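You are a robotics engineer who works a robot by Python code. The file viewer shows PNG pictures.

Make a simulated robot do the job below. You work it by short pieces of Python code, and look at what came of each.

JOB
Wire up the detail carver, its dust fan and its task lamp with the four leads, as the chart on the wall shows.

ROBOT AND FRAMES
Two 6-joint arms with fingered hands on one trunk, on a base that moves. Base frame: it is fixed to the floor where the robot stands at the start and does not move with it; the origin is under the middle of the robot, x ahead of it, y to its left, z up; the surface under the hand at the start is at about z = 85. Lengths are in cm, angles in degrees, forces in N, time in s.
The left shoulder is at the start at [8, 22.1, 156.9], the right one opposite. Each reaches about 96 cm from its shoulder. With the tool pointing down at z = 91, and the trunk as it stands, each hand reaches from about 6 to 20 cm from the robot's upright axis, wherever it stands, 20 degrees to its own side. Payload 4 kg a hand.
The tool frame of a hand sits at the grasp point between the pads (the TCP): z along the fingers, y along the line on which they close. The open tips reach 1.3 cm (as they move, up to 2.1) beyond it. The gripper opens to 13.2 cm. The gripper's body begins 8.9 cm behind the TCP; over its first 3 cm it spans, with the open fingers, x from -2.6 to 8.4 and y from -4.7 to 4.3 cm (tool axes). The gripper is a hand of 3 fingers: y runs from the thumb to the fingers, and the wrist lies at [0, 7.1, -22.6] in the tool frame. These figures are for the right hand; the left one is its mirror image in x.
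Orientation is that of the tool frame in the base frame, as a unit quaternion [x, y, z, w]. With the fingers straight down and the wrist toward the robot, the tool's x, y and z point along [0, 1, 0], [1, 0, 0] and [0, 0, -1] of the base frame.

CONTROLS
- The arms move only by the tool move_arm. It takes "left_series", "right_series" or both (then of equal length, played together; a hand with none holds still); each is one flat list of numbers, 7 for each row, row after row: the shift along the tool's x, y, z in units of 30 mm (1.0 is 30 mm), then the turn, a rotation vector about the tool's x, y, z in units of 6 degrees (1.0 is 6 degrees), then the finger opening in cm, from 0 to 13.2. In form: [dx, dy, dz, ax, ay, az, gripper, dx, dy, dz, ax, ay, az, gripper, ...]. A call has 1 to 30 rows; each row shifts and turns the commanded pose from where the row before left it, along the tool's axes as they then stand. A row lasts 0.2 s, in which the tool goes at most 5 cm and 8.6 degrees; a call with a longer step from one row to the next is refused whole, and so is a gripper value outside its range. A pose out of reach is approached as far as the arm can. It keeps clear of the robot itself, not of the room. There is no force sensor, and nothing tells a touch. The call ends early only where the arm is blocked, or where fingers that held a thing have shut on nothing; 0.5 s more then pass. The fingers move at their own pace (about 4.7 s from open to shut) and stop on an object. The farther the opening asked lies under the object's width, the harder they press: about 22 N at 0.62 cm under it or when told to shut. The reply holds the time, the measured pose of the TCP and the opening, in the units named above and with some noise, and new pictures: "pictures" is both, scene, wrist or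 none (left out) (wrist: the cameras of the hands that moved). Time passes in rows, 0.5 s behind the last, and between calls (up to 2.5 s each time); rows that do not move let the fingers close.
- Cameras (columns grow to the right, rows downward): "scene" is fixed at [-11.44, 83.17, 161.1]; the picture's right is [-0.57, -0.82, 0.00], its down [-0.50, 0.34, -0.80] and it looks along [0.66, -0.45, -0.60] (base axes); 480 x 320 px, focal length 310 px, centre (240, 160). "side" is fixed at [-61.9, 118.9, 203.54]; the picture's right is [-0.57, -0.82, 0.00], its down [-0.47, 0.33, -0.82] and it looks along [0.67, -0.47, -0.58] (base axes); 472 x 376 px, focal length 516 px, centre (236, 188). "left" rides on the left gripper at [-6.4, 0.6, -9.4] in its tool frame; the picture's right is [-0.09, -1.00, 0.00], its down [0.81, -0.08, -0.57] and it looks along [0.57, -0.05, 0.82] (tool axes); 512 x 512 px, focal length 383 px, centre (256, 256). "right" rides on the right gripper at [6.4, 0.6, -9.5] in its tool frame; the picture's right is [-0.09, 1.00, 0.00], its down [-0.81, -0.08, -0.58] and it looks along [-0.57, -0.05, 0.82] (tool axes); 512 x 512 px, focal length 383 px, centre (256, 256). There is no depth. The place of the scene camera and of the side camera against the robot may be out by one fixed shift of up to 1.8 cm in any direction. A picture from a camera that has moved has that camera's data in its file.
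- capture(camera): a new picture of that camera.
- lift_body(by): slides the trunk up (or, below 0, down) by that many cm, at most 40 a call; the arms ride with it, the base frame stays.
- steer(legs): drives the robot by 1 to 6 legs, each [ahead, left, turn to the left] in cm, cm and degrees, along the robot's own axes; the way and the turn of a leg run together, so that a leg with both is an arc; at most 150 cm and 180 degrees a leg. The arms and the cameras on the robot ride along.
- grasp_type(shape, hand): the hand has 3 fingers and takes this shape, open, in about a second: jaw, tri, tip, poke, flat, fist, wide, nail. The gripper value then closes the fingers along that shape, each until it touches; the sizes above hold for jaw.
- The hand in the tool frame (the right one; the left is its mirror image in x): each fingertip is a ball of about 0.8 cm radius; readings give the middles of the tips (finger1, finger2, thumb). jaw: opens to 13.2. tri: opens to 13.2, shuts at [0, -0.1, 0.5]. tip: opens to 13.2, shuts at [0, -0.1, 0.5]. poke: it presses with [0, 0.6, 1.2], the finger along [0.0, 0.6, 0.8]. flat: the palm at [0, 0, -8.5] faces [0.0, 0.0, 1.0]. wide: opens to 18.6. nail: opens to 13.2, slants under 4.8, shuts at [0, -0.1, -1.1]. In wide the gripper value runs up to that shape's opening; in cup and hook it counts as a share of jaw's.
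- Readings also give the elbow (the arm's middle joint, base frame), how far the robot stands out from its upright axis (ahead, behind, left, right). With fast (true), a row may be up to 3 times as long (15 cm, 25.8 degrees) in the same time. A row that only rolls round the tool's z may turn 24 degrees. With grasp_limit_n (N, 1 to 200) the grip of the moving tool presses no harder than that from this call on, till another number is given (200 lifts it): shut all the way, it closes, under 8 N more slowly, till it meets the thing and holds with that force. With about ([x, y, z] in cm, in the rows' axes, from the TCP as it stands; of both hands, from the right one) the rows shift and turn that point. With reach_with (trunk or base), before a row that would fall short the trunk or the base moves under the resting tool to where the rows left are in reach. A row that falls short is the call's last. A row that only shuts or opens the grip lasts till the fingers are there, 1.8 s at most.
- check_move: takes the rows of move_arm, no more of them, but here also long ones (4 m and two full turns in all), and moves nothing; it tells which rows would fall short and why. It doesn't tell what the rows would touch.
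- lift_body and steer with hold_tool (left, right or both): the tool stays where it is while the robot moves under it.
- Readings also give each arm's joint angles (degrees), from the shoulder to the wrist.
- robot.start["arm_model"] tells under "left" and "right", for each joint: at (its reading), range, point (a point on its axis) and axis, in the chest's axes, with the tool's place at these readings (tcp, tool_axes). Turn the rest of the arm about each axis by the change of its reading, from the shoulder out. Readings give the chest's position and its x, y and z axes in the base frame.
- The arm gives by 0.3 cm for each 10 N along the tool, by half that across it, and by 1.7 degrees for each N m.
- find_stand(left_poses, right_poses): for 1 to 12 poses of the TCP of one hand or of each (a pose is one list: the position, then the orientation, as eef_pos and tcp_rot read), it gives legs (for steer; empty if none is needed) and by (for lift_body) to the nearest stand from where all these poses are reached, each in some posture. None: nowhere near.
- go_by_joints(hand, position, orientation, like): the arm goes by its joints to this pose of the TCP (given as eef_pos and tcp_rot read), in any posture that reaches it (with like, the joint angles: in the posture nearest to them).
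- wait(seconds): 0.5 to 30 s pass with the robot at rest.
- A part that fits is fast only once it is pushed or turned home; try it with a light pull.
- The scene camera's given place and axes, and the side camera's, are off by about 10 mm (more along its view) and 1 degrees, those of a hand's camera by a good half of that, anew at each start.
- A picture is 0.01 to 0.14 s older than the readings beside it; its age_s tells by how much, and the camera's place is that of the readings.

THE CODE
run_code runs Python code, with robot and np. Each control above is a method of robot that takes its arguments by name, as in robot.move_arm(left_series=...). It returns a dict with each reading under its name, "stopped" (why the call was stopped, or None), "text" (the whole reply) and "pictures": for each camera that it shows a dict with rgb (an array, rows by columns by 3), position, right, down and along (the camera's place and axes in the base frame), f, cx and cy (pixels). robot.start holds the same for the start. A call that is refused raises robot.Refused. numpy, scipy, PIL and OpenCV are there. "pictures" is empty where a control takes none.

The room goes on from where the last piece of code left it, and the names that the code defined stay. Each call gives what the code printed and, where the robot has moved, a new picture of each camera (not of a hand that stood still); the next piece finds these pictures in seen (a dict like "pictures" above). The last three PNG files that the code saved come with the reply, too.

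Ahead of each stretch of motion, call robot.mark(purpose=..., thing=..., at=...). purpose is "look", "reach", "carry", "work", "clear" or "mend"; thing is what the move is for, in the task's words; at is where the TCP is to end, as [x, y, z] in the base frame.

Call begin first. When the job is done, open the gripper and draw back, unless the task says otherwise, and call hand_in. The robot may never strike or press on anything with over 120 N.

Request:
begin()

```text
The code runs in /workdir/runs/start0.
clock: 0.0
left_eef_pos: [72.82, 22.17, 103.82]
left_tcp_rot: [0.685, 0.685, 0.175, 0.175]
left_grip_width: 13.17
left_shape: jaw
left_fingertips: [[-1.18, 7.39, 0.45], [1.21, 7.37, 0.49], [0.04, -7.49, 0.39]]
left_joint angles: [0.0, 36.7, 0.0, 56.7, 0.0, -104.5, 0.0]
left_elbow: [33.21, 22.18, 129.01]
right_eef_pos: [56.71, 2.73, 98.62]
right_tcp_rot: [0.707, 0.707, -0.001, -0.001]
right_grip_width: 13.21
right_shape: jaw
right_fingertips: [[1.16, 7.33, 0.55], [-1.23, 7.43, 0.48], [-0.01, -7.54, 0.49]]
right_joint angles: [-24.1, 41.6, 0.0, 38.0, 16.9, -115.8, 26.5]
right_elbow: [33.23, -10.75, 131.03]
trunk travel left (down, up): [-82.1, 1.9]
robot x, y, heading: [-0.05, -0.0, 0.1]
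stands out: [80.7, 29.0, 29.4, 31.4]
chest position: [0.57, 0.16, 156.97]
chest axes: [[1.0, 0.0, -0.0035], [0.0, 1.0, -0.0007], [0.0035, 0.0007, 1.0]]
at 0 s; pictures: scene, right, left, side
```

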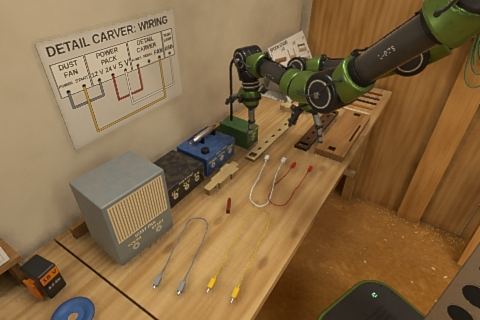

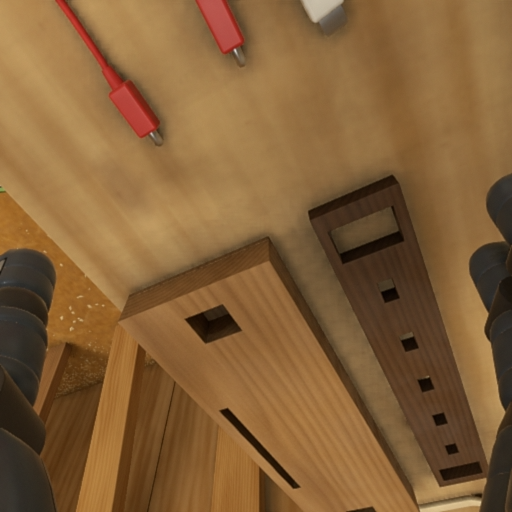

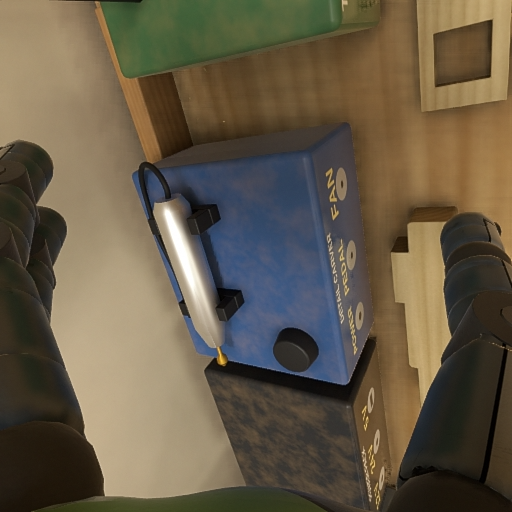

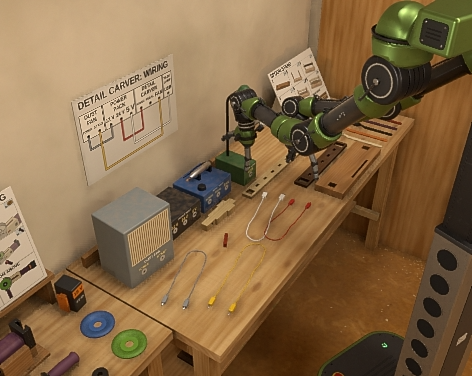

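```python
from PIL import Image
import json
S=robot.start
print(S.keys())
print(S['arm_model'])
for k,p in S['pictures'].items():
    print(k,{a:(b if a!='rgb' else b.shape) for a,b in p.items()})
def crop(p,box,sc,name):
    im=Image.fromarray(p['rgb'] if isinstance(p,dict) else p).crop(box)
    im=im.resize((int(im.width*sc),int(im.height*sc)),Image.LANCZOS); im.save(name)
crop(S['pictures']['scene'],(25,0,195,160),6,'a.png')
crop(S['pictures']['scene'],(110,110,330,310),5,'b.png')
crop(S['pictures']['side'],(60,45,190,195),7,'c.png')
```

```text
dict_keys(['stopped', 'text', 'clock', 'left_eef_pos', 'left_tcp_rot', 'left_grip_width', 'left_shape', 'left_fingertips', 'left_joint angles', 'left_elbow', 'right_eef_pos', 'right_tcp_rot', 'right_grip_width', 'right_shape', 'right_fingertips', 'right_joint angles', 'right_elbow', 'trunk travel left (down, up)', 'robot x, y, heading', 'stands out', 'chest position', 'chest axes', 'pictures', 'arm_model'])
{'left': {'at': [0.0, 36.66, 0.0, 56.65, 0.0, -104.52, 0.01], 'range': [[-107.0, 107.0], [-66.0, 124.0], [0.0, 0.0], [2.0, 147.0], [-164.0, 164.0], [-115.0, 115.0], [-172.0, 172.0]], 'point': [[7.41, 21.96, 10.42], [7.45, 21.97, 0.06], [14.19, 21.98, -8.94], [32.98, 21.99, -27.67], [44.13, 21.99, -30.79], [67.34, 21.99, -29.36], [66.01, 22.0, -36.23]], 'axis': [[-0.0035, -0.0007, 1.0], [0.0001, -1.0, -0.0007], [0.0, 0.0, 0.0], [0.0001, -1.0, -0.0007], [-0.9981, 0.0, -0.0613], [0.0001, -1.0, -0.0007], [0.191, -0.0007, 0.9816]], 'slides': [False, False, False, False, False, False, False], 'tcp': [72.1, 22.01, -52.52], 'tool_axes': [[-0.0002, 1.0, 0.0008], [0.8747, -0.0002, 0.4847], [0.4847, 0.0008, -0.8747]]}, 'right': {'at': [-24.13, 41.56, 0.0, 37.96, 16.91, -115.83, 26.51], 'range': [[-107.0, 107.0], [-66.0, 124.0], [0.0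, 0.0], [2.0, 147.0], [-164.0, 164.0], [-115.0, 115.0], [-172.0, 172.0]], 'point': [[7.41, -22.2, 10.39], [7.45, -22.2, 0.02], [14.29, -19.14, -8.37], [32.83, -10.85, -25.42], [42.04, -6.73, -31.1], [62.93, 2.62, -35.25], [58.46, 2.63, -40.64]], 'axis': [[0.0035, 0.0007, -1.0], [0.4087, -0.9127, 0.0008], [0.0, 0.0, 0.0], [0.4087, -0.9127, 0.0008], [0.8981, 0.402, -0.1784], [0.3438, -0.8946, -0.2855], [-0.6383, 0.0004, -0.7698]], 'slides': [False, False, False, False, False, False, False], 'tcp': [55.99, 2.64, -57.85], 'tool_axes': [[-0.0001, 1.0, 0.0006], [1.0, 0.0001, 0.0059], [0.0059, 0.0007, -1.0]]}}
scene {'position': array([-11.44,  83.17, 161.1 ]), 'right': array([-0.5655, -0.8248,  0.    ]), 'down': array([-0.4985,  0.3418, -0.7967]), 'along': array([ 0.6571, -0.4505, -0.6044]), 'f': 309.8, 'cx': 240.0, 'cy': 160.0, 'age_s': 0.049, 'rgb': (320, 480, 3)}
right {'position': array([ 57.34,   9.17, 108.02]), 'right': array([ 0.9958, -0.0911, -0.001 ]), 'down': array([-0.0738, -0.8145,  0.5755]), 'along': array([-0.0532, -0.573 , -0.8179]), 'f': 383.1, 'cx': 256.0, 'cy': 256.0, 'age_s': 0.021, 'rgb': (512, 512, 3)}
left {'position': array([ 68.79,  15.68, 112.31]), 'right': array([-0.874 , -0.0938, -0.4768]), 'down': array([-0.3428,  0.8146,  0.468 ]), 'along': array([ 0.3445,  0.5724, -0.7441]), 'f': 383.1, 'cx': 256.0, 'cy': 256.0, 'age_s': 0.046, 'rgb': (512, 512, 3)}
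side {'position': array([-61.9 , 118.9 , 203.54]), 'right': array([-0.5735, -0.8192,  0.    ]), 'down': array([-0.4736,  0.3315, -0.816 ]), 'along': array([ 0.6685, -0.468 , -0.5781]), 'f': 516.5, 'cx': 236.0, 'cy': 188.0, 'age_s': 0.04, 'rgb': (376, 472, 3)}
at 0 s; pictures: a.png, b.png, c.png
```

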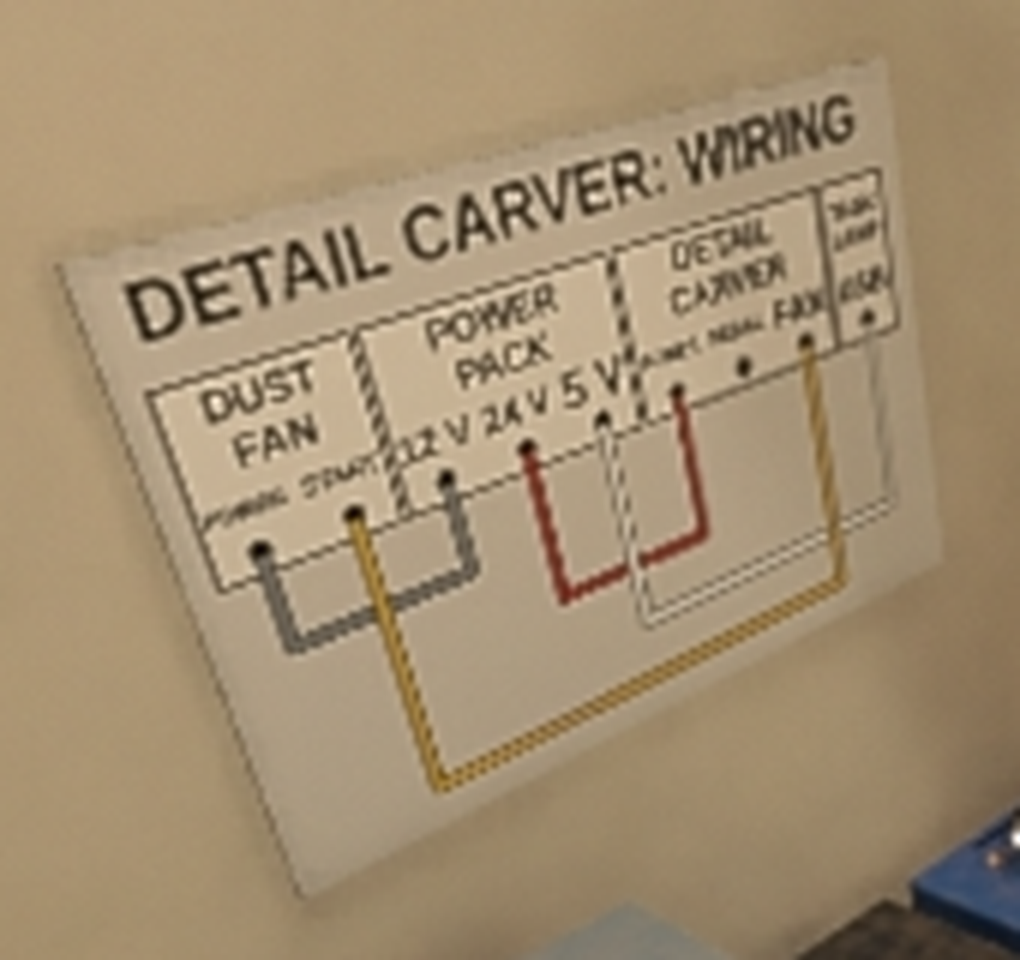

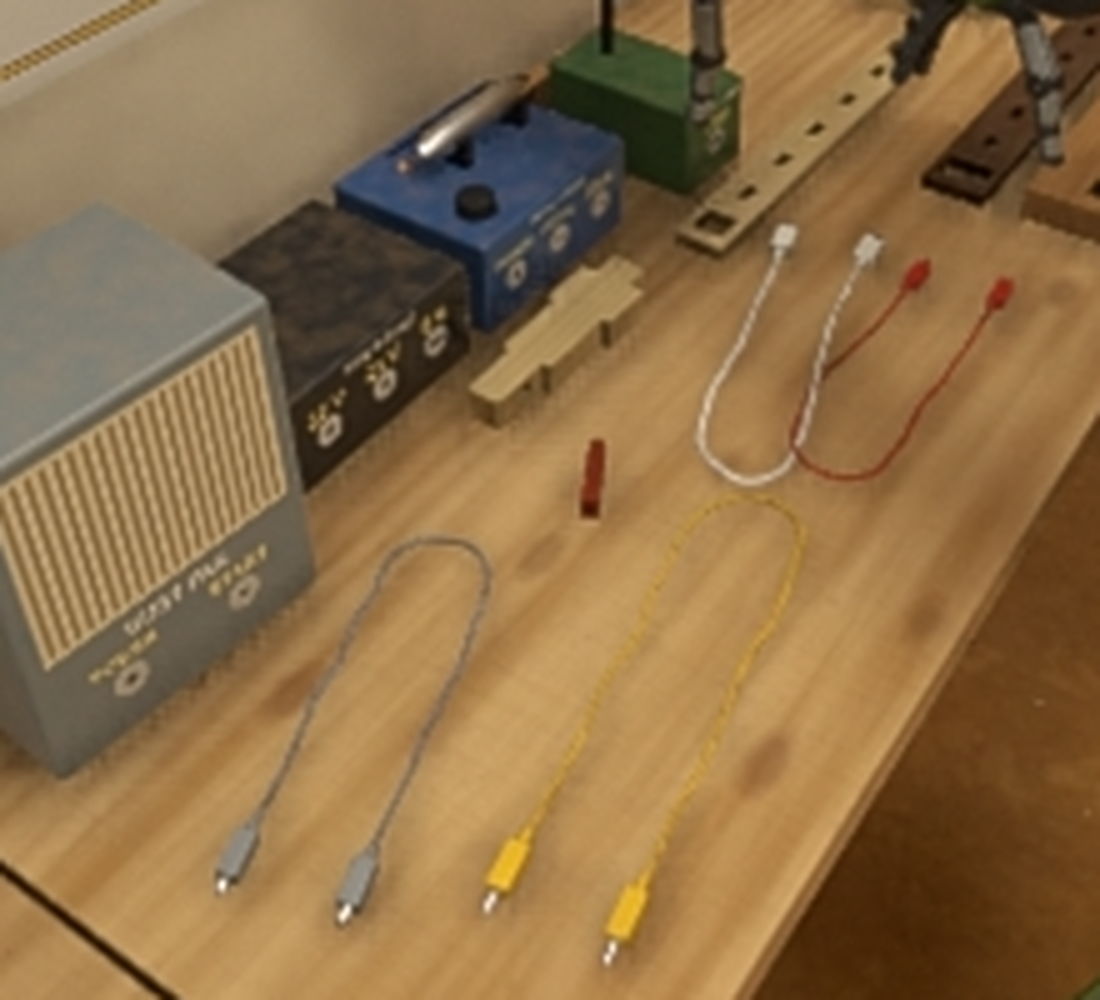

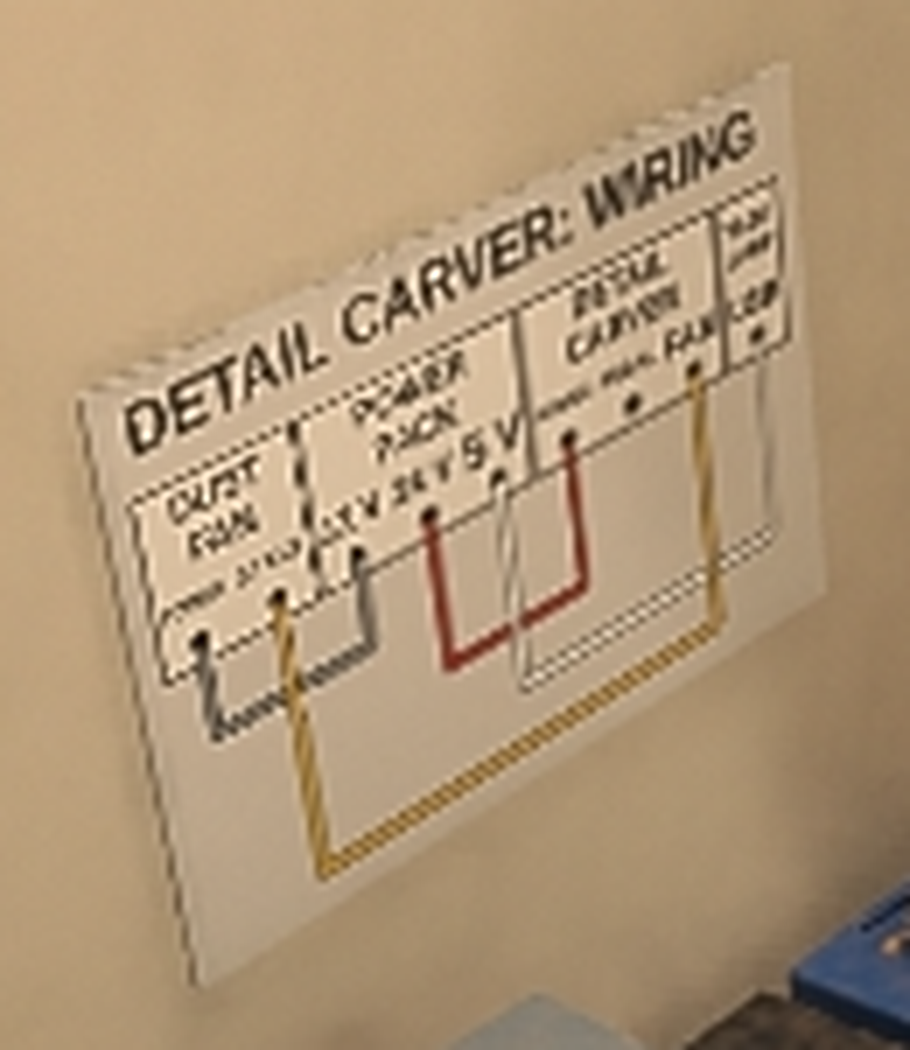

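```python
import cv2, time
from scipy.spatial.transform import Rotation as R
def cap(cam,n=1):
    ps=[robot.capture(camera=cam)['pictures'][cam] for i in range(n)]
    p=dict(ps[-1]); p['rgb']=np.clip(np.mean([q['rgb'].astype(float) for q in ps],0)+.5,0,255).astype(np.uint8)
    for k in ('position','right','down','along'): p[k]=np.mean([np.array(q[k],float) for q in ps],0)
    return p
r=robot.capture(camera='scene'); print(r.keys(), r['text'])
P0={c:cap(c,4) for c in ('scene','side','left','right')}
def ray(p,u,v):
    d=np.array(p['along'])+np.array(p['right'])*(u-p['cx'])/p['f']+np.array(p['down'])*(v-p['cy'])/p['f']
    return np.array(p['position'],float),d/np.linalg.norm(d)
def onz(p,u,v,z):
    o,d=ray(p,u,v); return o+d*(z-o[2])/d[2]
def proj(p,X):
    X=np.asarray(X,float)-np.array(p['position']); z=X@np.array(p['along'])
    return np.stack([p['cx']+p['f']*(X@np.array(p['right']))/z,p['cy']+p['f']*(X@np.array(p['down']))/z],-1)
def tri(obs):
    A=np.zeros((3,3));b=np.zeros(3)
    for p,u,v in obs:
        o,d=ray(p,u,v);M=np.eye(3)-np.outer(d,d);A+=M;b+=M@o
    X=np.linalg.solve(A,b)
    return X,[np.round(proj(p,X)-[u,v],1) for p,u,v in obs]
def topview(p,z,x0,x1,y0,y1,s,name):
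    xs=np.arange(x1,x0,-1/s);ys=np.arange(y1,y0,-1/s)
    Y,X=np.meshgrid(ys,xs)
    uv=proj(p,np.stack([X,Y,np.full_like(X,z)],-1)).astype(np.float32)-0.5
    im=cv2.remap(p['rgb'],uv[...,0],uv[...,1],cv2.INTER_CUBIC)
    for x in range(int(np.ceil(x0/10))*10,int(x1)+1,10):
        v=int((x1-x)*s);cv2.line(im,(0,v),(im.shape[1],v),(0,255,255),1);cv2.putText(im,str(x),(2,v-2),0,0.5,(255,255,255))
    for y in range(int(np.ceil(y0/10))*10,int(y1)+1,10):
        u=int((y1-y)*s);cv2.line(im,(u,0),(u,im.shape[0]),(0,255,255),1);cv2.putText(im,str(y),(u+2,12),0,0.5,(255,255,255))
    Image.fromarray(im).save(name)
topview(P0['scene'],85,10,100,-20,90,10,'a.png')
topview(P0['side'],85,10,100,-20,90,10,'b.png')
crop(P0['left'],(250,100,450,512),3,'c.png')
print(robot.capture(camera='scene')['text'])
```

```text
dict_keys(['stopped', 'text', 'taken', 'pictures']) taken
taken
at 0 s; pictures: a.png, b.png, c.png
```

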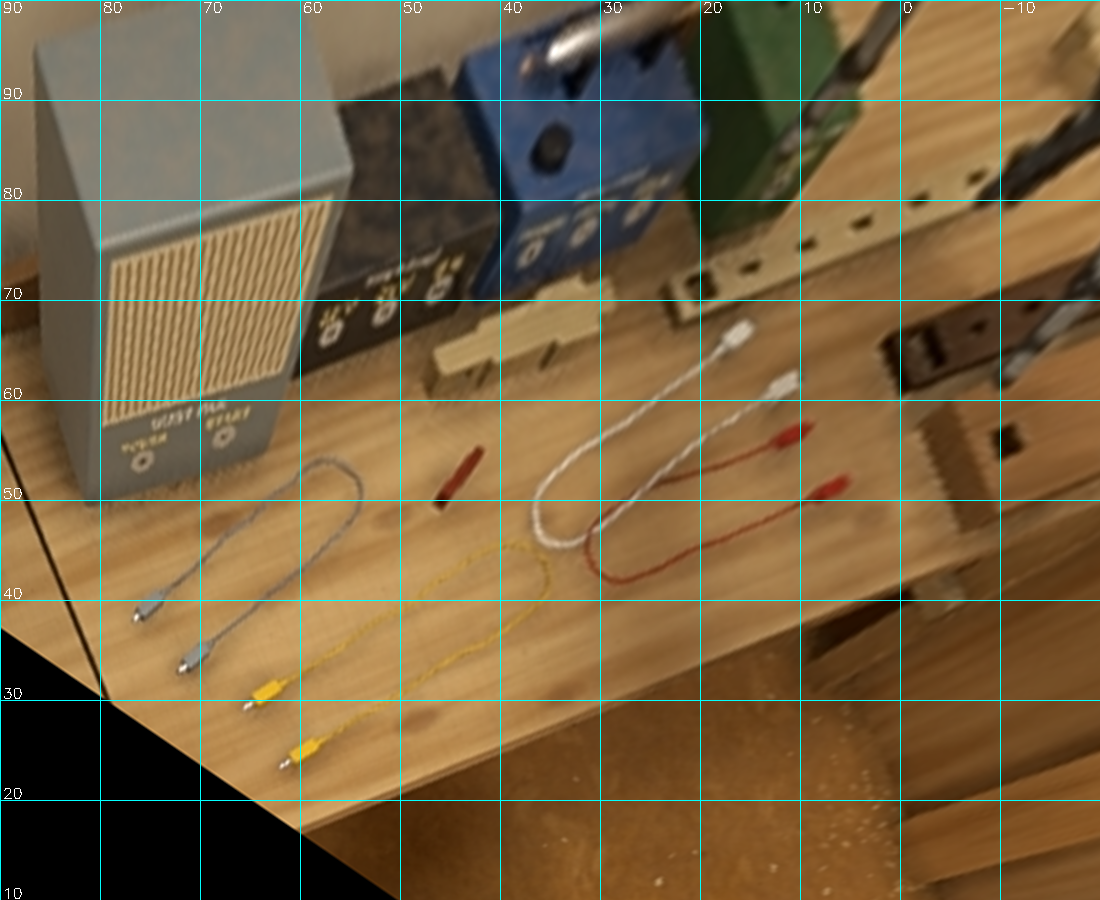

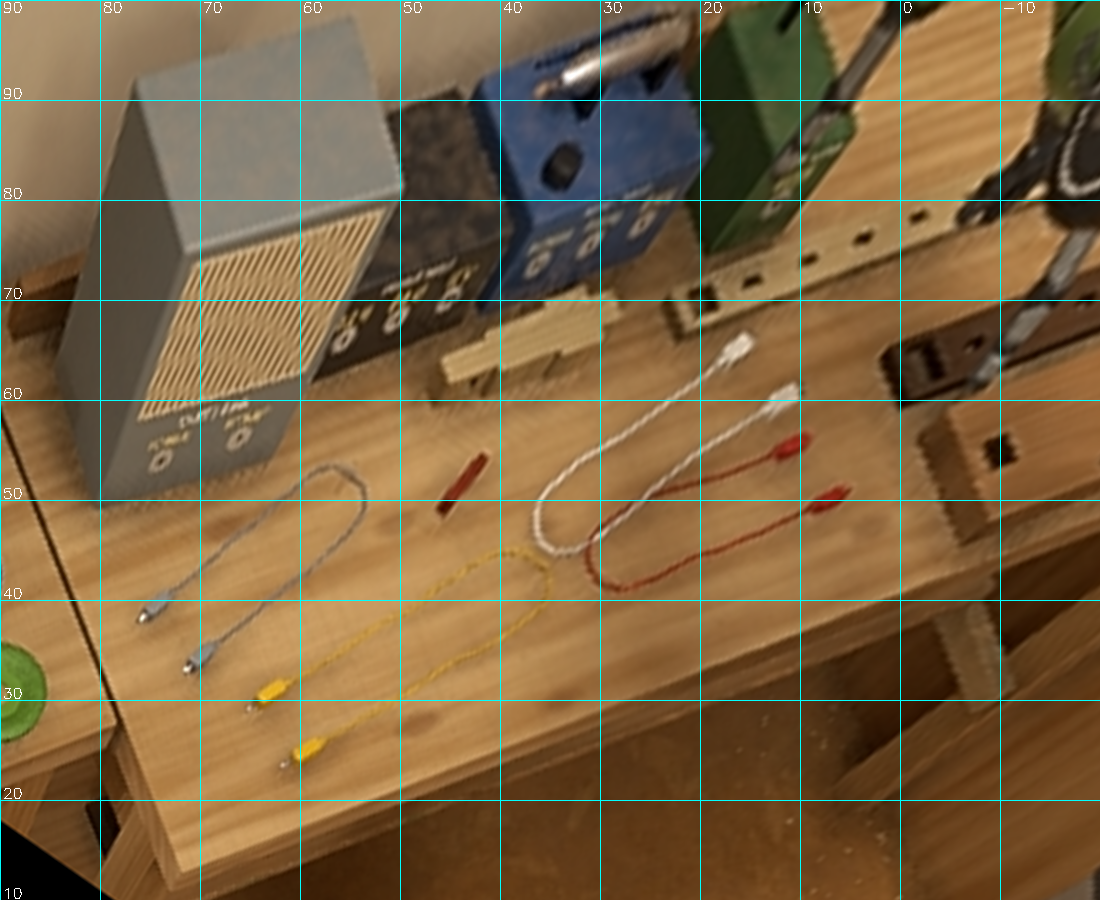

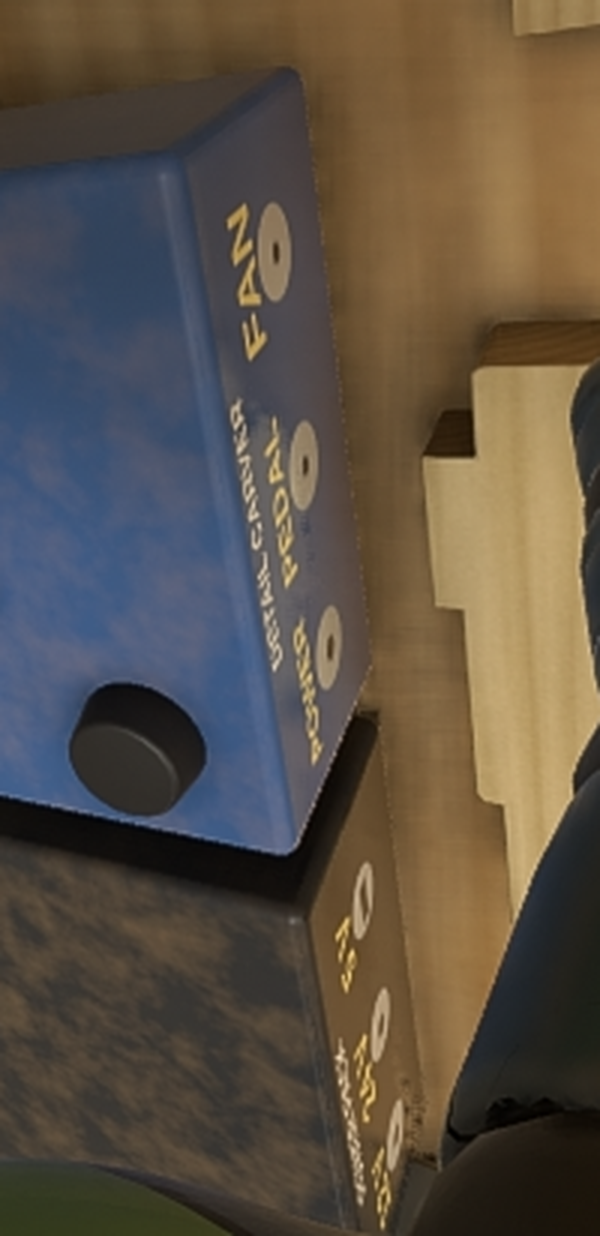

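```python
def cropg(p,box,sc,name,step=10,pts=None):
    rgb=p['rgb'] if isinstance(p,dict) else p
    im=Image.fromarray(rgb).crop(box)
    im=np.array(im.resize((int(im.width*sc),int(im.height*sc)),Image.BICUBIC))
    for u in range((box[0]//step+1)*step,box[2],step):
        x=int((u-box[0])*sc);cv2.line(im,(x,0),(x,8),(0,255,255),1);cv2.putText(im,str(u),(x-12,20),0,0.4,(0,255,255))
    for v in range((box[1]//step+1)*step,box[3],step):
        y=int((v-box[1])*sc);cv2.line(im,(0,y),(8,y),(0,255,255),1);cv2.putText(im,str(v),(10,y+4),0,0.4,(0,255,255))
    if pts is not None:
        for u,v in pts: cv2.drawMarker(im,(int((u-box[0])*sc),int((v-box[1])*sc)),(0,255,0),cv2.MARKER_CROSS,8,1)
    Image.fromarray(im).save(name)
cropg(P0['right'],(80,0,360,160),4,'a.png',20)
cropg(P0['scene'],(120,115,270,260),7,'b.png')
cropg(P0['side'],(130,150,280,285),7,'c.png')
```

```text
at 0 s; pictures: a.png, b.png, c.png
```

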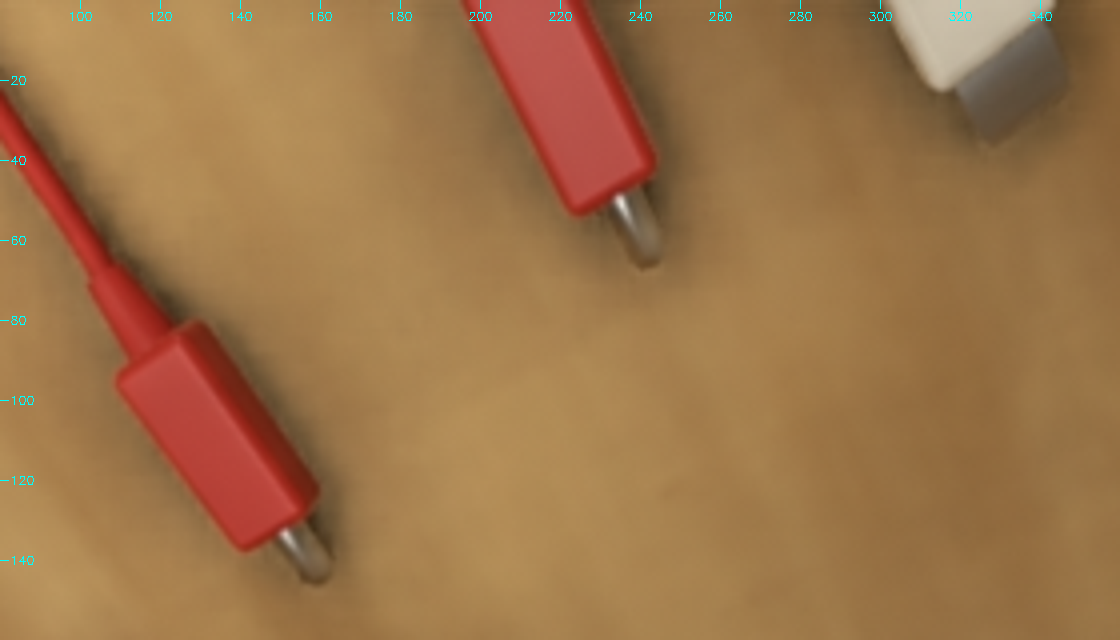

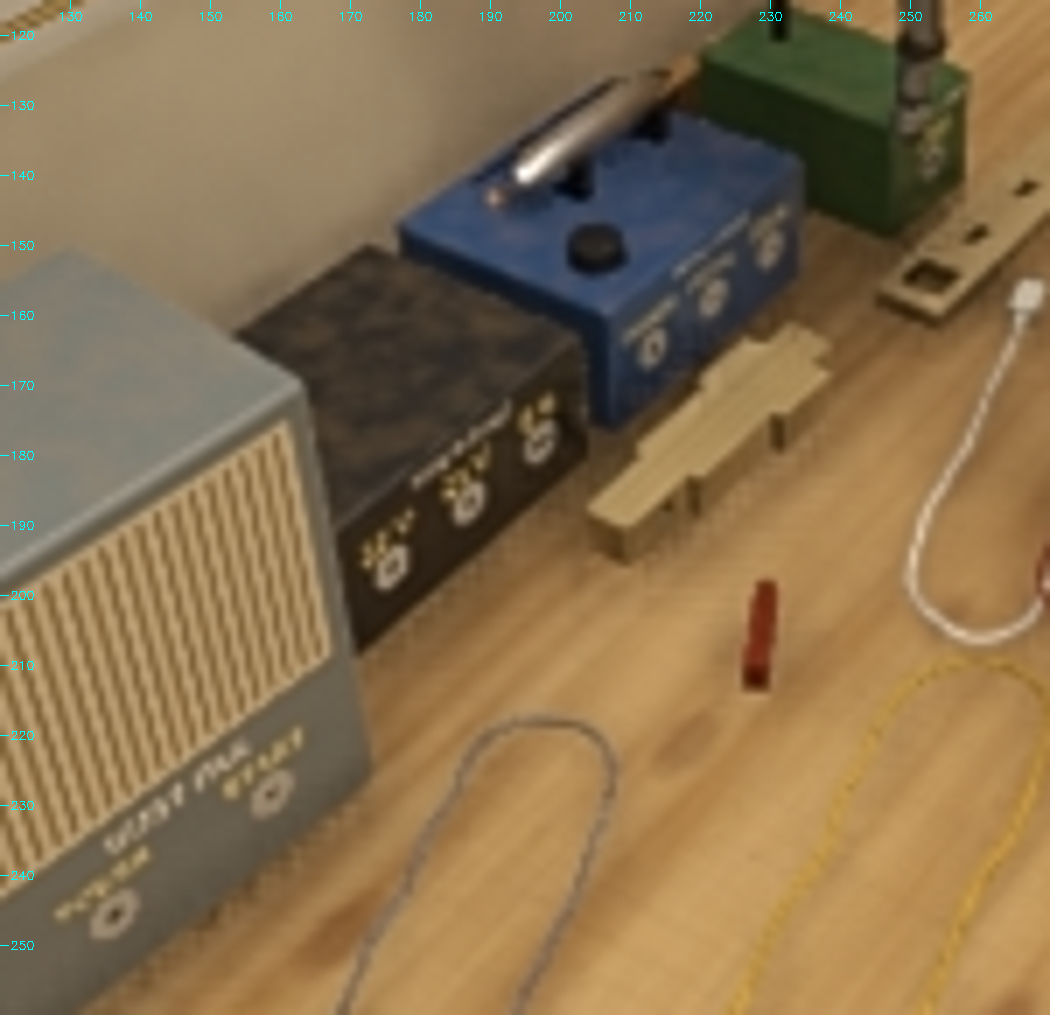

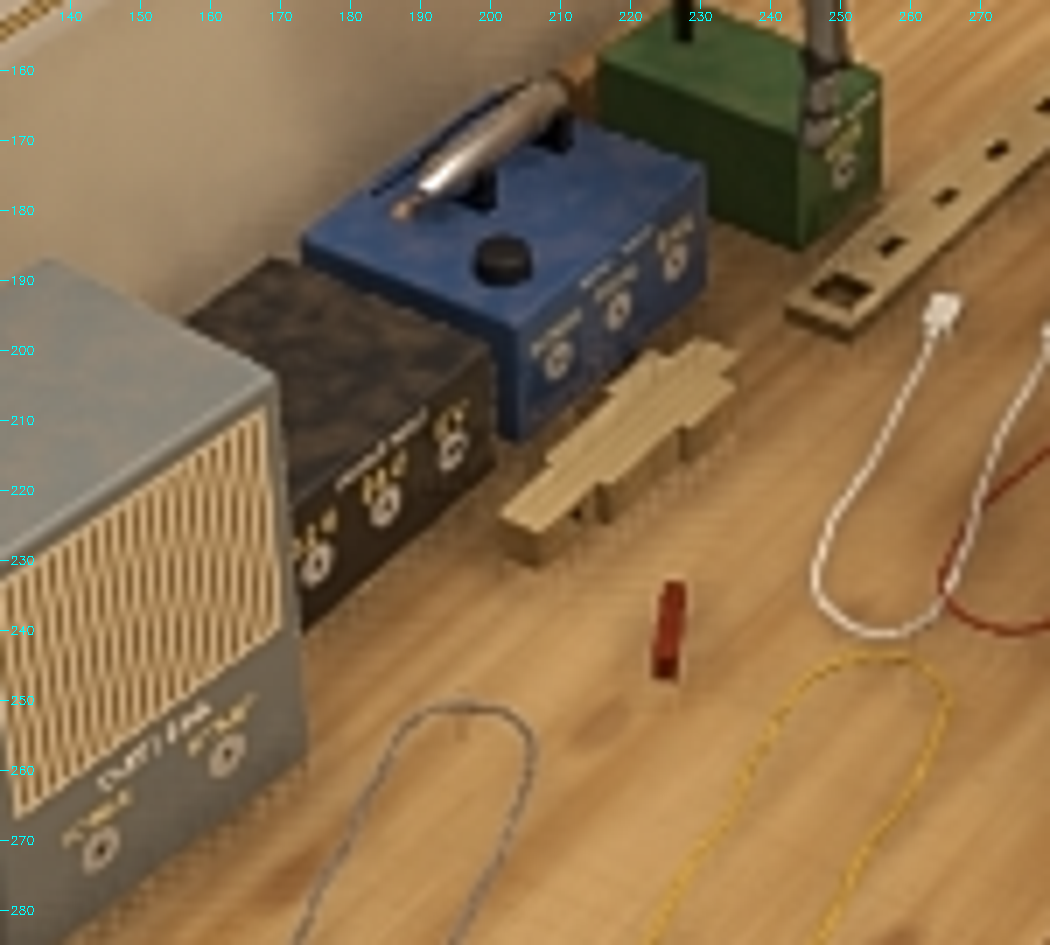

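```python
np.set_printoptions(precision=2,suppress=True,linewidth=150)
sc=lambda x,y:(P0['scene'],120+x/7,115+y/7)
sd=lambda x,y:(P0['side'],130+x/7,150+y/7)
lf=lambda x,y:(P0['left'],250+x/3,100+y/3)
obs={'cFAN':[sc(769,250),sd(675,261),lf(275,252)],'cPED':[sc(712,297),sd(617,310),lf(305,466)],'cPOW':[sc(652,349),sd(558,360),lf(329,648)],
'5V':[sc(539,443),sd(451,451),lf(364,901)],'24V':[sc(468,503),sd(384,506),lf(381,1025)],'12V':[sc(391,567),sd(316,565),lf(396,1135)],
'fSTART':[sc(270,794),sd(226,754)],'fPOW':[sc(114,915),sd(99,849)],'USB':[sc(932,160),sd(843,170)]}
for k,o in obs.items(): print(k,*tri(o), [onz(*q,90) for q in o])
print('floor corners')
for n,a,b in [('fanR',sc(372,768),sd(306,762)),('ppR',sc(587,452),sd(495,468)),('ppL',sc(357,655),sd(303,632)),('cL',sc(608,430),sd(516,441)),('cR',sc(798,272),sd(706,288)),('lampL',sc(890,237),sd(800,249)),('lampR',sc(962,178),sd(880,190))]:
    print(n,onz(*a,85),onz(*b,85))
print('cR left',onz(*lf(298,72),85),'cL',onz(*lf(372,672),85))
rt=lambda x,y:(P0['right'],80+x/4,y/4)
for z in (86.0,86.3):
    c=[onz(*rt(*q),z) for q in [(115,378),(185,335),(305,512),(243,552)]]
    print(np.array(c),[np.linalg.norm(c[i]-c[i-1]) for i in range(4)])
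print(onz(*rt(320,583),85.6),onz(*rt(290,525),85.6),onz(*rt(306,578),85.6),onz(*rt(333,565),85.6))
print('usb',onz(*rt(990,145),85.6),onz(*rt(1072,90),85.6),onz(*rt(955,90),85.6),onz(*rt(1038,25),85.6),onz(*rt(935,92),85.9),onz(*rt(1057,5),85.9))
```

```text
cFAN [75.49 27.34 86.9 ] [array([2.6, 1.2]), array([-0.1,  0.1]), array([-14.7,   7.5])] [array([73.14, 30.05, 90.  ]), array([71.87, 29.7 , 90.  ]), array([73.86, 25.15, 90.  ])]
cPED [73.36 32.65 86.99] [array([2.5, 1.3]), array([-0.2,  0.1]), array([-13.1,   5.8])] [array([71.18, 35.04, 90.  ]), array([69.89, 34.78, 90.  ]), array([72.07, 29.82, 90.  ])]
cPOW [71.23 37.91 87.05] [array([2.4, 1.1]), array([-0.3,  0.3]), array([-11. ,   4.5])] [array([69.04, 40.11, 90.  ]), array([67.94, 39.77, 90.  ]), array([70.3, 34.5, 90. ])]
5V [67.69 46.84 87.12] [array([2.5, 1.1]), array([-0.5,  0.4]), array([-9. ,  3.6])] [array([65.63, 48.7 , 90.  ]), array([64.57, 48.36, 90.  ]), array([67.29, 42.37, 90.  ])]
24V [65.63 52.04 87.19] [array([2.4, 1. ]), array([-0.5,  0.5]), array([-8. ,  3.2])] [array([63.61, 53.67, 90.  ]), array([62.7 , 53.38, 90.  ]), array([65.53, 47.  , 90.  ])]
12V [63.56 57.23 87.23] [array([2.5, 1. ]), array([-0.6,  0.5]), array([-6.9,  2.9])] [array([61.63, 58.69, 90.  ]), array([60.67, 58.39, 90.  ]), array([63.76, 51.64, 90.  ])]
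fSTART [50.41 68.96 91.31] [array([0.7, 0.7]), array([-0.6, -0.7])] [array([51.94, 68.76, 90.  ]), array([51.34, 68.36, 90.  ])]
fPOW [48.35 76.34 91.15] [array([0.6, 0.6]), array([-0.5, -0.6])] [array([49.63, 76.29, 90.  ]), array([49.15, 75.89, 90.  ])]
USB [64.09 24.9  98.7 ] [array([1.4, 0.7]), array([-1.4, -0.7])] [array([75.41, 16.94, 90.  ]), array([73.8 , 16.94, 90.  ])]
floor corners
fanR [55.2  63.32 85.  ] [53.66 63.29 85.  ]
ppR [68.94 44.5  85.  ] [67.57 44.11 85.  ]
ppL [62.11 60.92 85.  ] [61.93 58.8  85.  ]
cL [69.9  42.67 85.  ] [68.89 41.98 85.  ]
cR [76.21 26.11 85.  ] [74.58 25.82 85.  ]
lampL [76.06 19.49 85.  ] [74.65 19.26 85.  ]
lampR [78.77 11.96 85.  ] [76.85 11.92 85.  ]
cR left [75.47 22.87 85.  ] cL [69.28 38.94 85.  ]
[[48.93  5.13 86.  ]
 [50.03  5.57 86.  ]
 [51.06  3.13 86.  ]
 [50.03  2.65 86.  ]] [np.float64(2.7151935370053484), np.float64(1.185507089705184), np.float64(2.6531444957945713), np.float64(1.1360263166347069)]
[[49.05  5.18 86.3 ]
 [50.13  5.62 86.3 ]
 [51.15  3.21 86.3 ]
 [50.13  2.74 86.3 ]] [np.float64(2.6782017994439666), np.float64(1.1693557669571493), np.float64(2.616998113018081), np.float64(1.1205491188603907)]
[50.92  1.97 85.6 ] [50.69  2.85 85.6 ] [50.73  2.06 85.6 ] [51.18  2.22 85.6 ]
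usb [60.76  6.77 85.6 ] [61.77  7.28 85.6 ] [60.31  7.42 85.6 ] [61.32  8.01 85.6 ] [60.03  7.44 85.9 ] [61.49  8.21 85.9 ]
at 0 s; pictures: none, as the robot has not moved
```

```python
from scipy.optimize import least_squares
AM=S['arm_model']
def fk(hand,q,chest=None,axes=None):
    m=AM[hand]; Rm=np.eye(3); t=np.zeros(3); pts=[]
    for i in range(7):
        a=np.array(m['axis'][i]); p=np.array(m['point'][i]); pts.append(Rm@p+t)
        if np.linalg.norm(a)<.5: continue
        Ri=R.from_rotvec(a/np.linalg.norm(a)*np.radians(q[i]-m['at'][i])).as_matrix()
        t=Rm@(p-Ri@p)+t; Rm=Rm@Ri
    pos=Rm@np.array(m['tcp'])+t; rot=Rm@np.array(m['tool_axes']).T
    C=np.array(axes if axes is not None else S['chest axes']).T; c=np.array(chest if chest is not None else S['chest position'])
    return C@pos+c,C@rot,np.array(pts)@C.T+c
for h in ('left','right'): print(fk(h,S[h+'_joint angles'])[:2])
def ik(hand,pos,rot,chest=None,axes=None,q0=None):
    m=AM[hand]; idx=[0,1,3,4,5,6]; rg=np.array(m['range'])[idx]
    def full(x): q=np.zeros(7); q[idx]=x; return q
    def f(x):
        p,r,_=fk(hand,full(x),chest,axes); return np.r_[p-pos,30*R.from_matrix(r@rot.T).as_rotvec()]
    x0=np.clip(np.array(q0 if q0 is not None else m['at'])[idx],rg[:,0]+1,rg[:,1]-1)
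    s=least_squares(f,x0,bounds=(rg[:,0],rg[:,1])); return full(s.x),np.linalg.norm(s.fun)
def toolR(hand,head,tilt):
    # pin heading 'head'; hand leaning back by tilt
    f=np.array([np.cos(np.radians(head)),np.sin(np.radians(head)),0]);up=np.array([0,0,1.]);t=np.radians(tilt)
    z=f*np.sin(t)-up*np.cos(t); x=f*np.cos(t)+up*np.sin(t)
    if hand=='right': x=-x
    return np.stack([x,np.cross(z,x),z],1)
tasks=[('left','g1',(39,72,85.5),130),('left','g2',(34,67,85.5),130),('left','y1',(30.5,60,85.5),120),('left','y2',(24.5,56.5,85.5),120),
('left','fPOW',(48,73,89),13),('left','fSTART',(50,65.5,89),13),('left','12V',(61,55,89),22),('left','cFAN',(72.5,26,89),21),
('right','w1',(66,13,85.5),-55),('right','w2',(60,9,85.5),-58),('right','r1',(55.5,8,85.5),-68),('right','r2',(50,4,85.5),-67),
('right','24V',(63,50,89),22),('right','5V',(65,45,89),22),('right','cPOW',(68,36,89),21),('right','USB',(75,13,89),19)]
for dz in (0,-12,-24):
  print('dz',dz)
  for h,n,p,hd in tasks:
    out=[]
    for tilt in (0,22):
        q,e=ik(h,np.array(p),toolR(h,hd,tilt),chest=np.array(S['chest position'])+[0,0,dz]); out+= [np.round(q),round(e,1)]
    print(h,n,*out)
cropg(P0['scene'],(200,30,340,160),7,'b.png')
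cropg(P0['side'],(200,70,340,200),7,'c.png')
```

```text
(array([ 72.55,  22.13, 104.26]), array([[-0.  ,  0.88,  0.48],
       [ 1.  ,  0.  ,  0.  ],
       [ 0.  ,  0.48, -0.88]]))
(array([56.44,  2.76, 98.97]), array([[ 0.,  1.,  0.],
       [ 1., -0.,  0.],
       [ 0.,  0., -1.]]))
dz 0
left g1 [ 56.  46.   0.  12. -10. -89. -13.] 7.8 [ 49.  45.   0.  12. -23. -88.   4.] 7.5
left g2 [ 58.  44.   0.  12. -11. -91. -14.] 3.4 [ 50.  42.   0.  12. -23. -90.   5.] 3.1
left y1 [  55.   27.    0.   39.  -16. -103.  -24.] 0.0 [  46.   22.    0.   44.  -28. -102.   -5.] 0.0
left y2 [  59.   13.    0.   60.  -19. -109.  -30.] 0.0 [  49.    8.    0.   64.  -30. -106.  -10.] 0.0
left fPOW [ 47.  47.   0.  12. -50. -43. -91.] 3.1 [ 52.  35.   0.  28. -42. -29. -89.] 0.0
left fSTART [ 40.  45.   0.  12. -50. -48. -86.] 0.6 [ 44.  23.   0.  50. -39. -40. -90.] 0.0
left 12V [ 26.  47.   0.  12. -46. -61. -70.] 3.7 [ 26.  33.   0.  32. -51. -53. -59.] 0.0
left cFAN [ -2.  49.   0.  12. -37. -74. -52.] 7.4 [ -5.  45.   0.  12. -49. -66. -32.] 3.2
right w1 [-31.  49.   0.  12.  -2. -87.  -3.] 14.0 [-37.  49.   0.  12. -15. -87.  11.] 14.7
right w2 [-31.  47.   0.  12.  -1. -89.  -1.] 9.2 [-38.  46.   0.  12. -13. -90.  15.] 10.2
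right r1 [-31.  46.   0.  12.   6. -90.   7.] 6.3 [-38.  46.   0.  12.  -6. -93.  24.] 8.2
right r2 [-31.  43.   0.  12.   5. -93.   6.] 2.1 [-39.  43.   0.  12.  -6. -95.  25.] 4.0
right 24V [-55.  56.   0.  12. -33. -68. -43.] 27.1 [-58.  53.   0.  12. -45. -61. -28.] 23.7
right 5V [-53.  55.   0.  12. -34. -68. -45.] 24.9 [-55.  53.   0.  12. -46. -61. -30.] 21.3
right cPOW [-48.  54.   0.  12. -36. -68. -48.] 21.2 [-49.  51.   0.  12. -47. -61. -32.] 17.4
right USB [-32.  52.   0.  12. -41. -65. -58.] 14.4 [-33.  48.   0.  12. -52. -56. -39.] 10.1
dz -12
left g1 [  56.   55.    0.   12.  -11. -102.  -15.] 2.4 [  49.   53.    0.   12.  -23. -101.    2.] 1.8
left g2 [  58.   41.    0.   36.  -12. -115.  -19.] 1.2 [  49.   35.    0.   43.  -26. -115.   -4.] 1.1
left y1 [  56.   22.    0.   62.  -19. -115.  -31.] 5.5 [  47.   13.    0.   74.  -33. -115.  -18.] 3.9
left y2 [  61.    6.    0.   84.  -23. -115.  -39.] 6.5 [  51.    1.    0.   90.  -35. -115.  -23.] 4.1
left fPOW [  47.   40.    0.   45.  -36.  -65. -114.] 0.0 [  52.   25.    0.   67.  -24.  -53. -113.] 0.0
left fSTART [  40.   31.    0.   60.  -37.  -74. -112.] 0.0 [  44.   18.    0.   78.  -28.  -59. -107.] 0.0
left 12V [ 25.  43.   0.  40. -40. -82. -88.] 0.0 [ 26.  24.   0.  68. -41. -73. -80.] 0.0
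left cFAN [ -2.  57.   0.  12. -36. -86. -59.] 2.3 [ -6.  38.   0.  46. -45. -87. -51.] 0.0
right w1 [-31.  57.   0.  12.  -2. -99.  -3.] 9.0 [-38.  56.   0.  12. -16. -99.  10.] 9.5
right w2 [ -31.   55.    0.   12.   -1. -103.   -1.] 3.9 [ -38.   54.    0.   12.  -13. -104.   14.] 4.8
right r1 [ -31.   54.    0.   12.    6. -105.    9.] 0.8 [ -38.   53.    0.   12.   -6. -107.   24.] 2.8
right r2 [ -31.   41.    0.   33.    6. -115.    8.] 3.0 [ -39.   45.    0.   25.   -6. -115.   24.] 1.5
right 24V [-56.  63.   0.  12. -32. -76. -47.] 22.7 [-58.  60.   0.  12. -44. -69. -33.] 18.7
right 5V [-53.  62.   0.  12. -34. -76. -49.] 20.5 [-55.  60.   0.  12. -44. -69. -35.] 16.3
right cPOW [-48.  61.   0.  12. -35. -77. -53.] 16.7 [-50.  59.   0.  12. -46. -69. -38.] 12.2
right USB [-32.  60.   0.  12. -39. -75. -64.] 9.6 [-34.  56.   0.  12. -49. -65. -47.] 4.4
dz -24
left g1 [  56.   68.    0.    2.  -11. -110.  -16.] 1.4 [  49.   61.    0.   13.  -25. -115.   -2.] 2.5
left g2 [  58.   66.    0.    2.  -12. -114.  -18.] 6.4 [  49.   64.    0.    2.  -24. -113.    1.] 7.3
left y1 [  59.   12.    0.   88.  -23. -115.  -41.] 14.3 [  50.    6.    0.   97.  -39. -115.  -32.] 11.1
left y2 [  64.   -2.    0.  107.  -26. -115.  -49.] 14.1 [  54.   -5.    0.  111.  -41. -115.  -37.] 10.4
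left fPOW [  47.   39.    0.   66.  -33.  -82. -126.] 0.0 [  52.   27.    0.   84.  -20.  -71. -121.] 0.0
left fSTART [  40.   33.    0.   77.  -35.  -89. -123.] 0.0 [  44.   21.    0.   94.  -24.  -76. -116.] 0.0
left 12V [  25.   41.    0.   63.  -40.  -98. -101.] 0.0 [ 26.  26.   0.  85. -39. -87. -92.] 0.0
left cFAN [  -2.   55.    0.   37.  -38. -106.  -73.] 0.0 [  -6.   36.    0.   68.  -46. -102.  -66.] 0.0
right w1 [ -32.   66.    0.   12.   -2. -111.   -4.] 5.3 [ -38.   65.    0.   12.  -17. -112.    8.] 5.7
right w2 [ -31.   66.    0.    8.   -1. -114.   -1.] 0.0 [ -38.   64.    0.    9.  -14. -115.   13.] 0.7
right r1 [ -31.   68.    0.    2.    6. -113.    9.] 3.1 [ -39.   67.    0.    2.   -6. -115.   25.] 1.2
right r2 [ -31.   65.    0.    2.    5. -115.    8.] 8.0 [ -39.   64.    0.    2.   -6. -115.   26.] 6.4
right 24V [-56.  70.   0.  12. -32. -84. -51.] 19.7 [-58.  68.   0.  12. -43. -76. -38.] 15.2
right 5V [-53.  70.   0.  12. -33. -85. -54.] 17.4 [-56.  67.   0.  12. -44. -77. -40.] 12.6
right cPOW [-48.  69.   0.  12. -35. -86. -58.] 13.5 [-51.  67.   0.  12. -45. -78. -44.] 8.4
right USB [-33.  68.   0.  12. -39. -85. -71.] 6.2 [-34.  66.   0.  12. -46. -75. -55.] 0.4
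at 0 s; pictures: b.png, c.png
```

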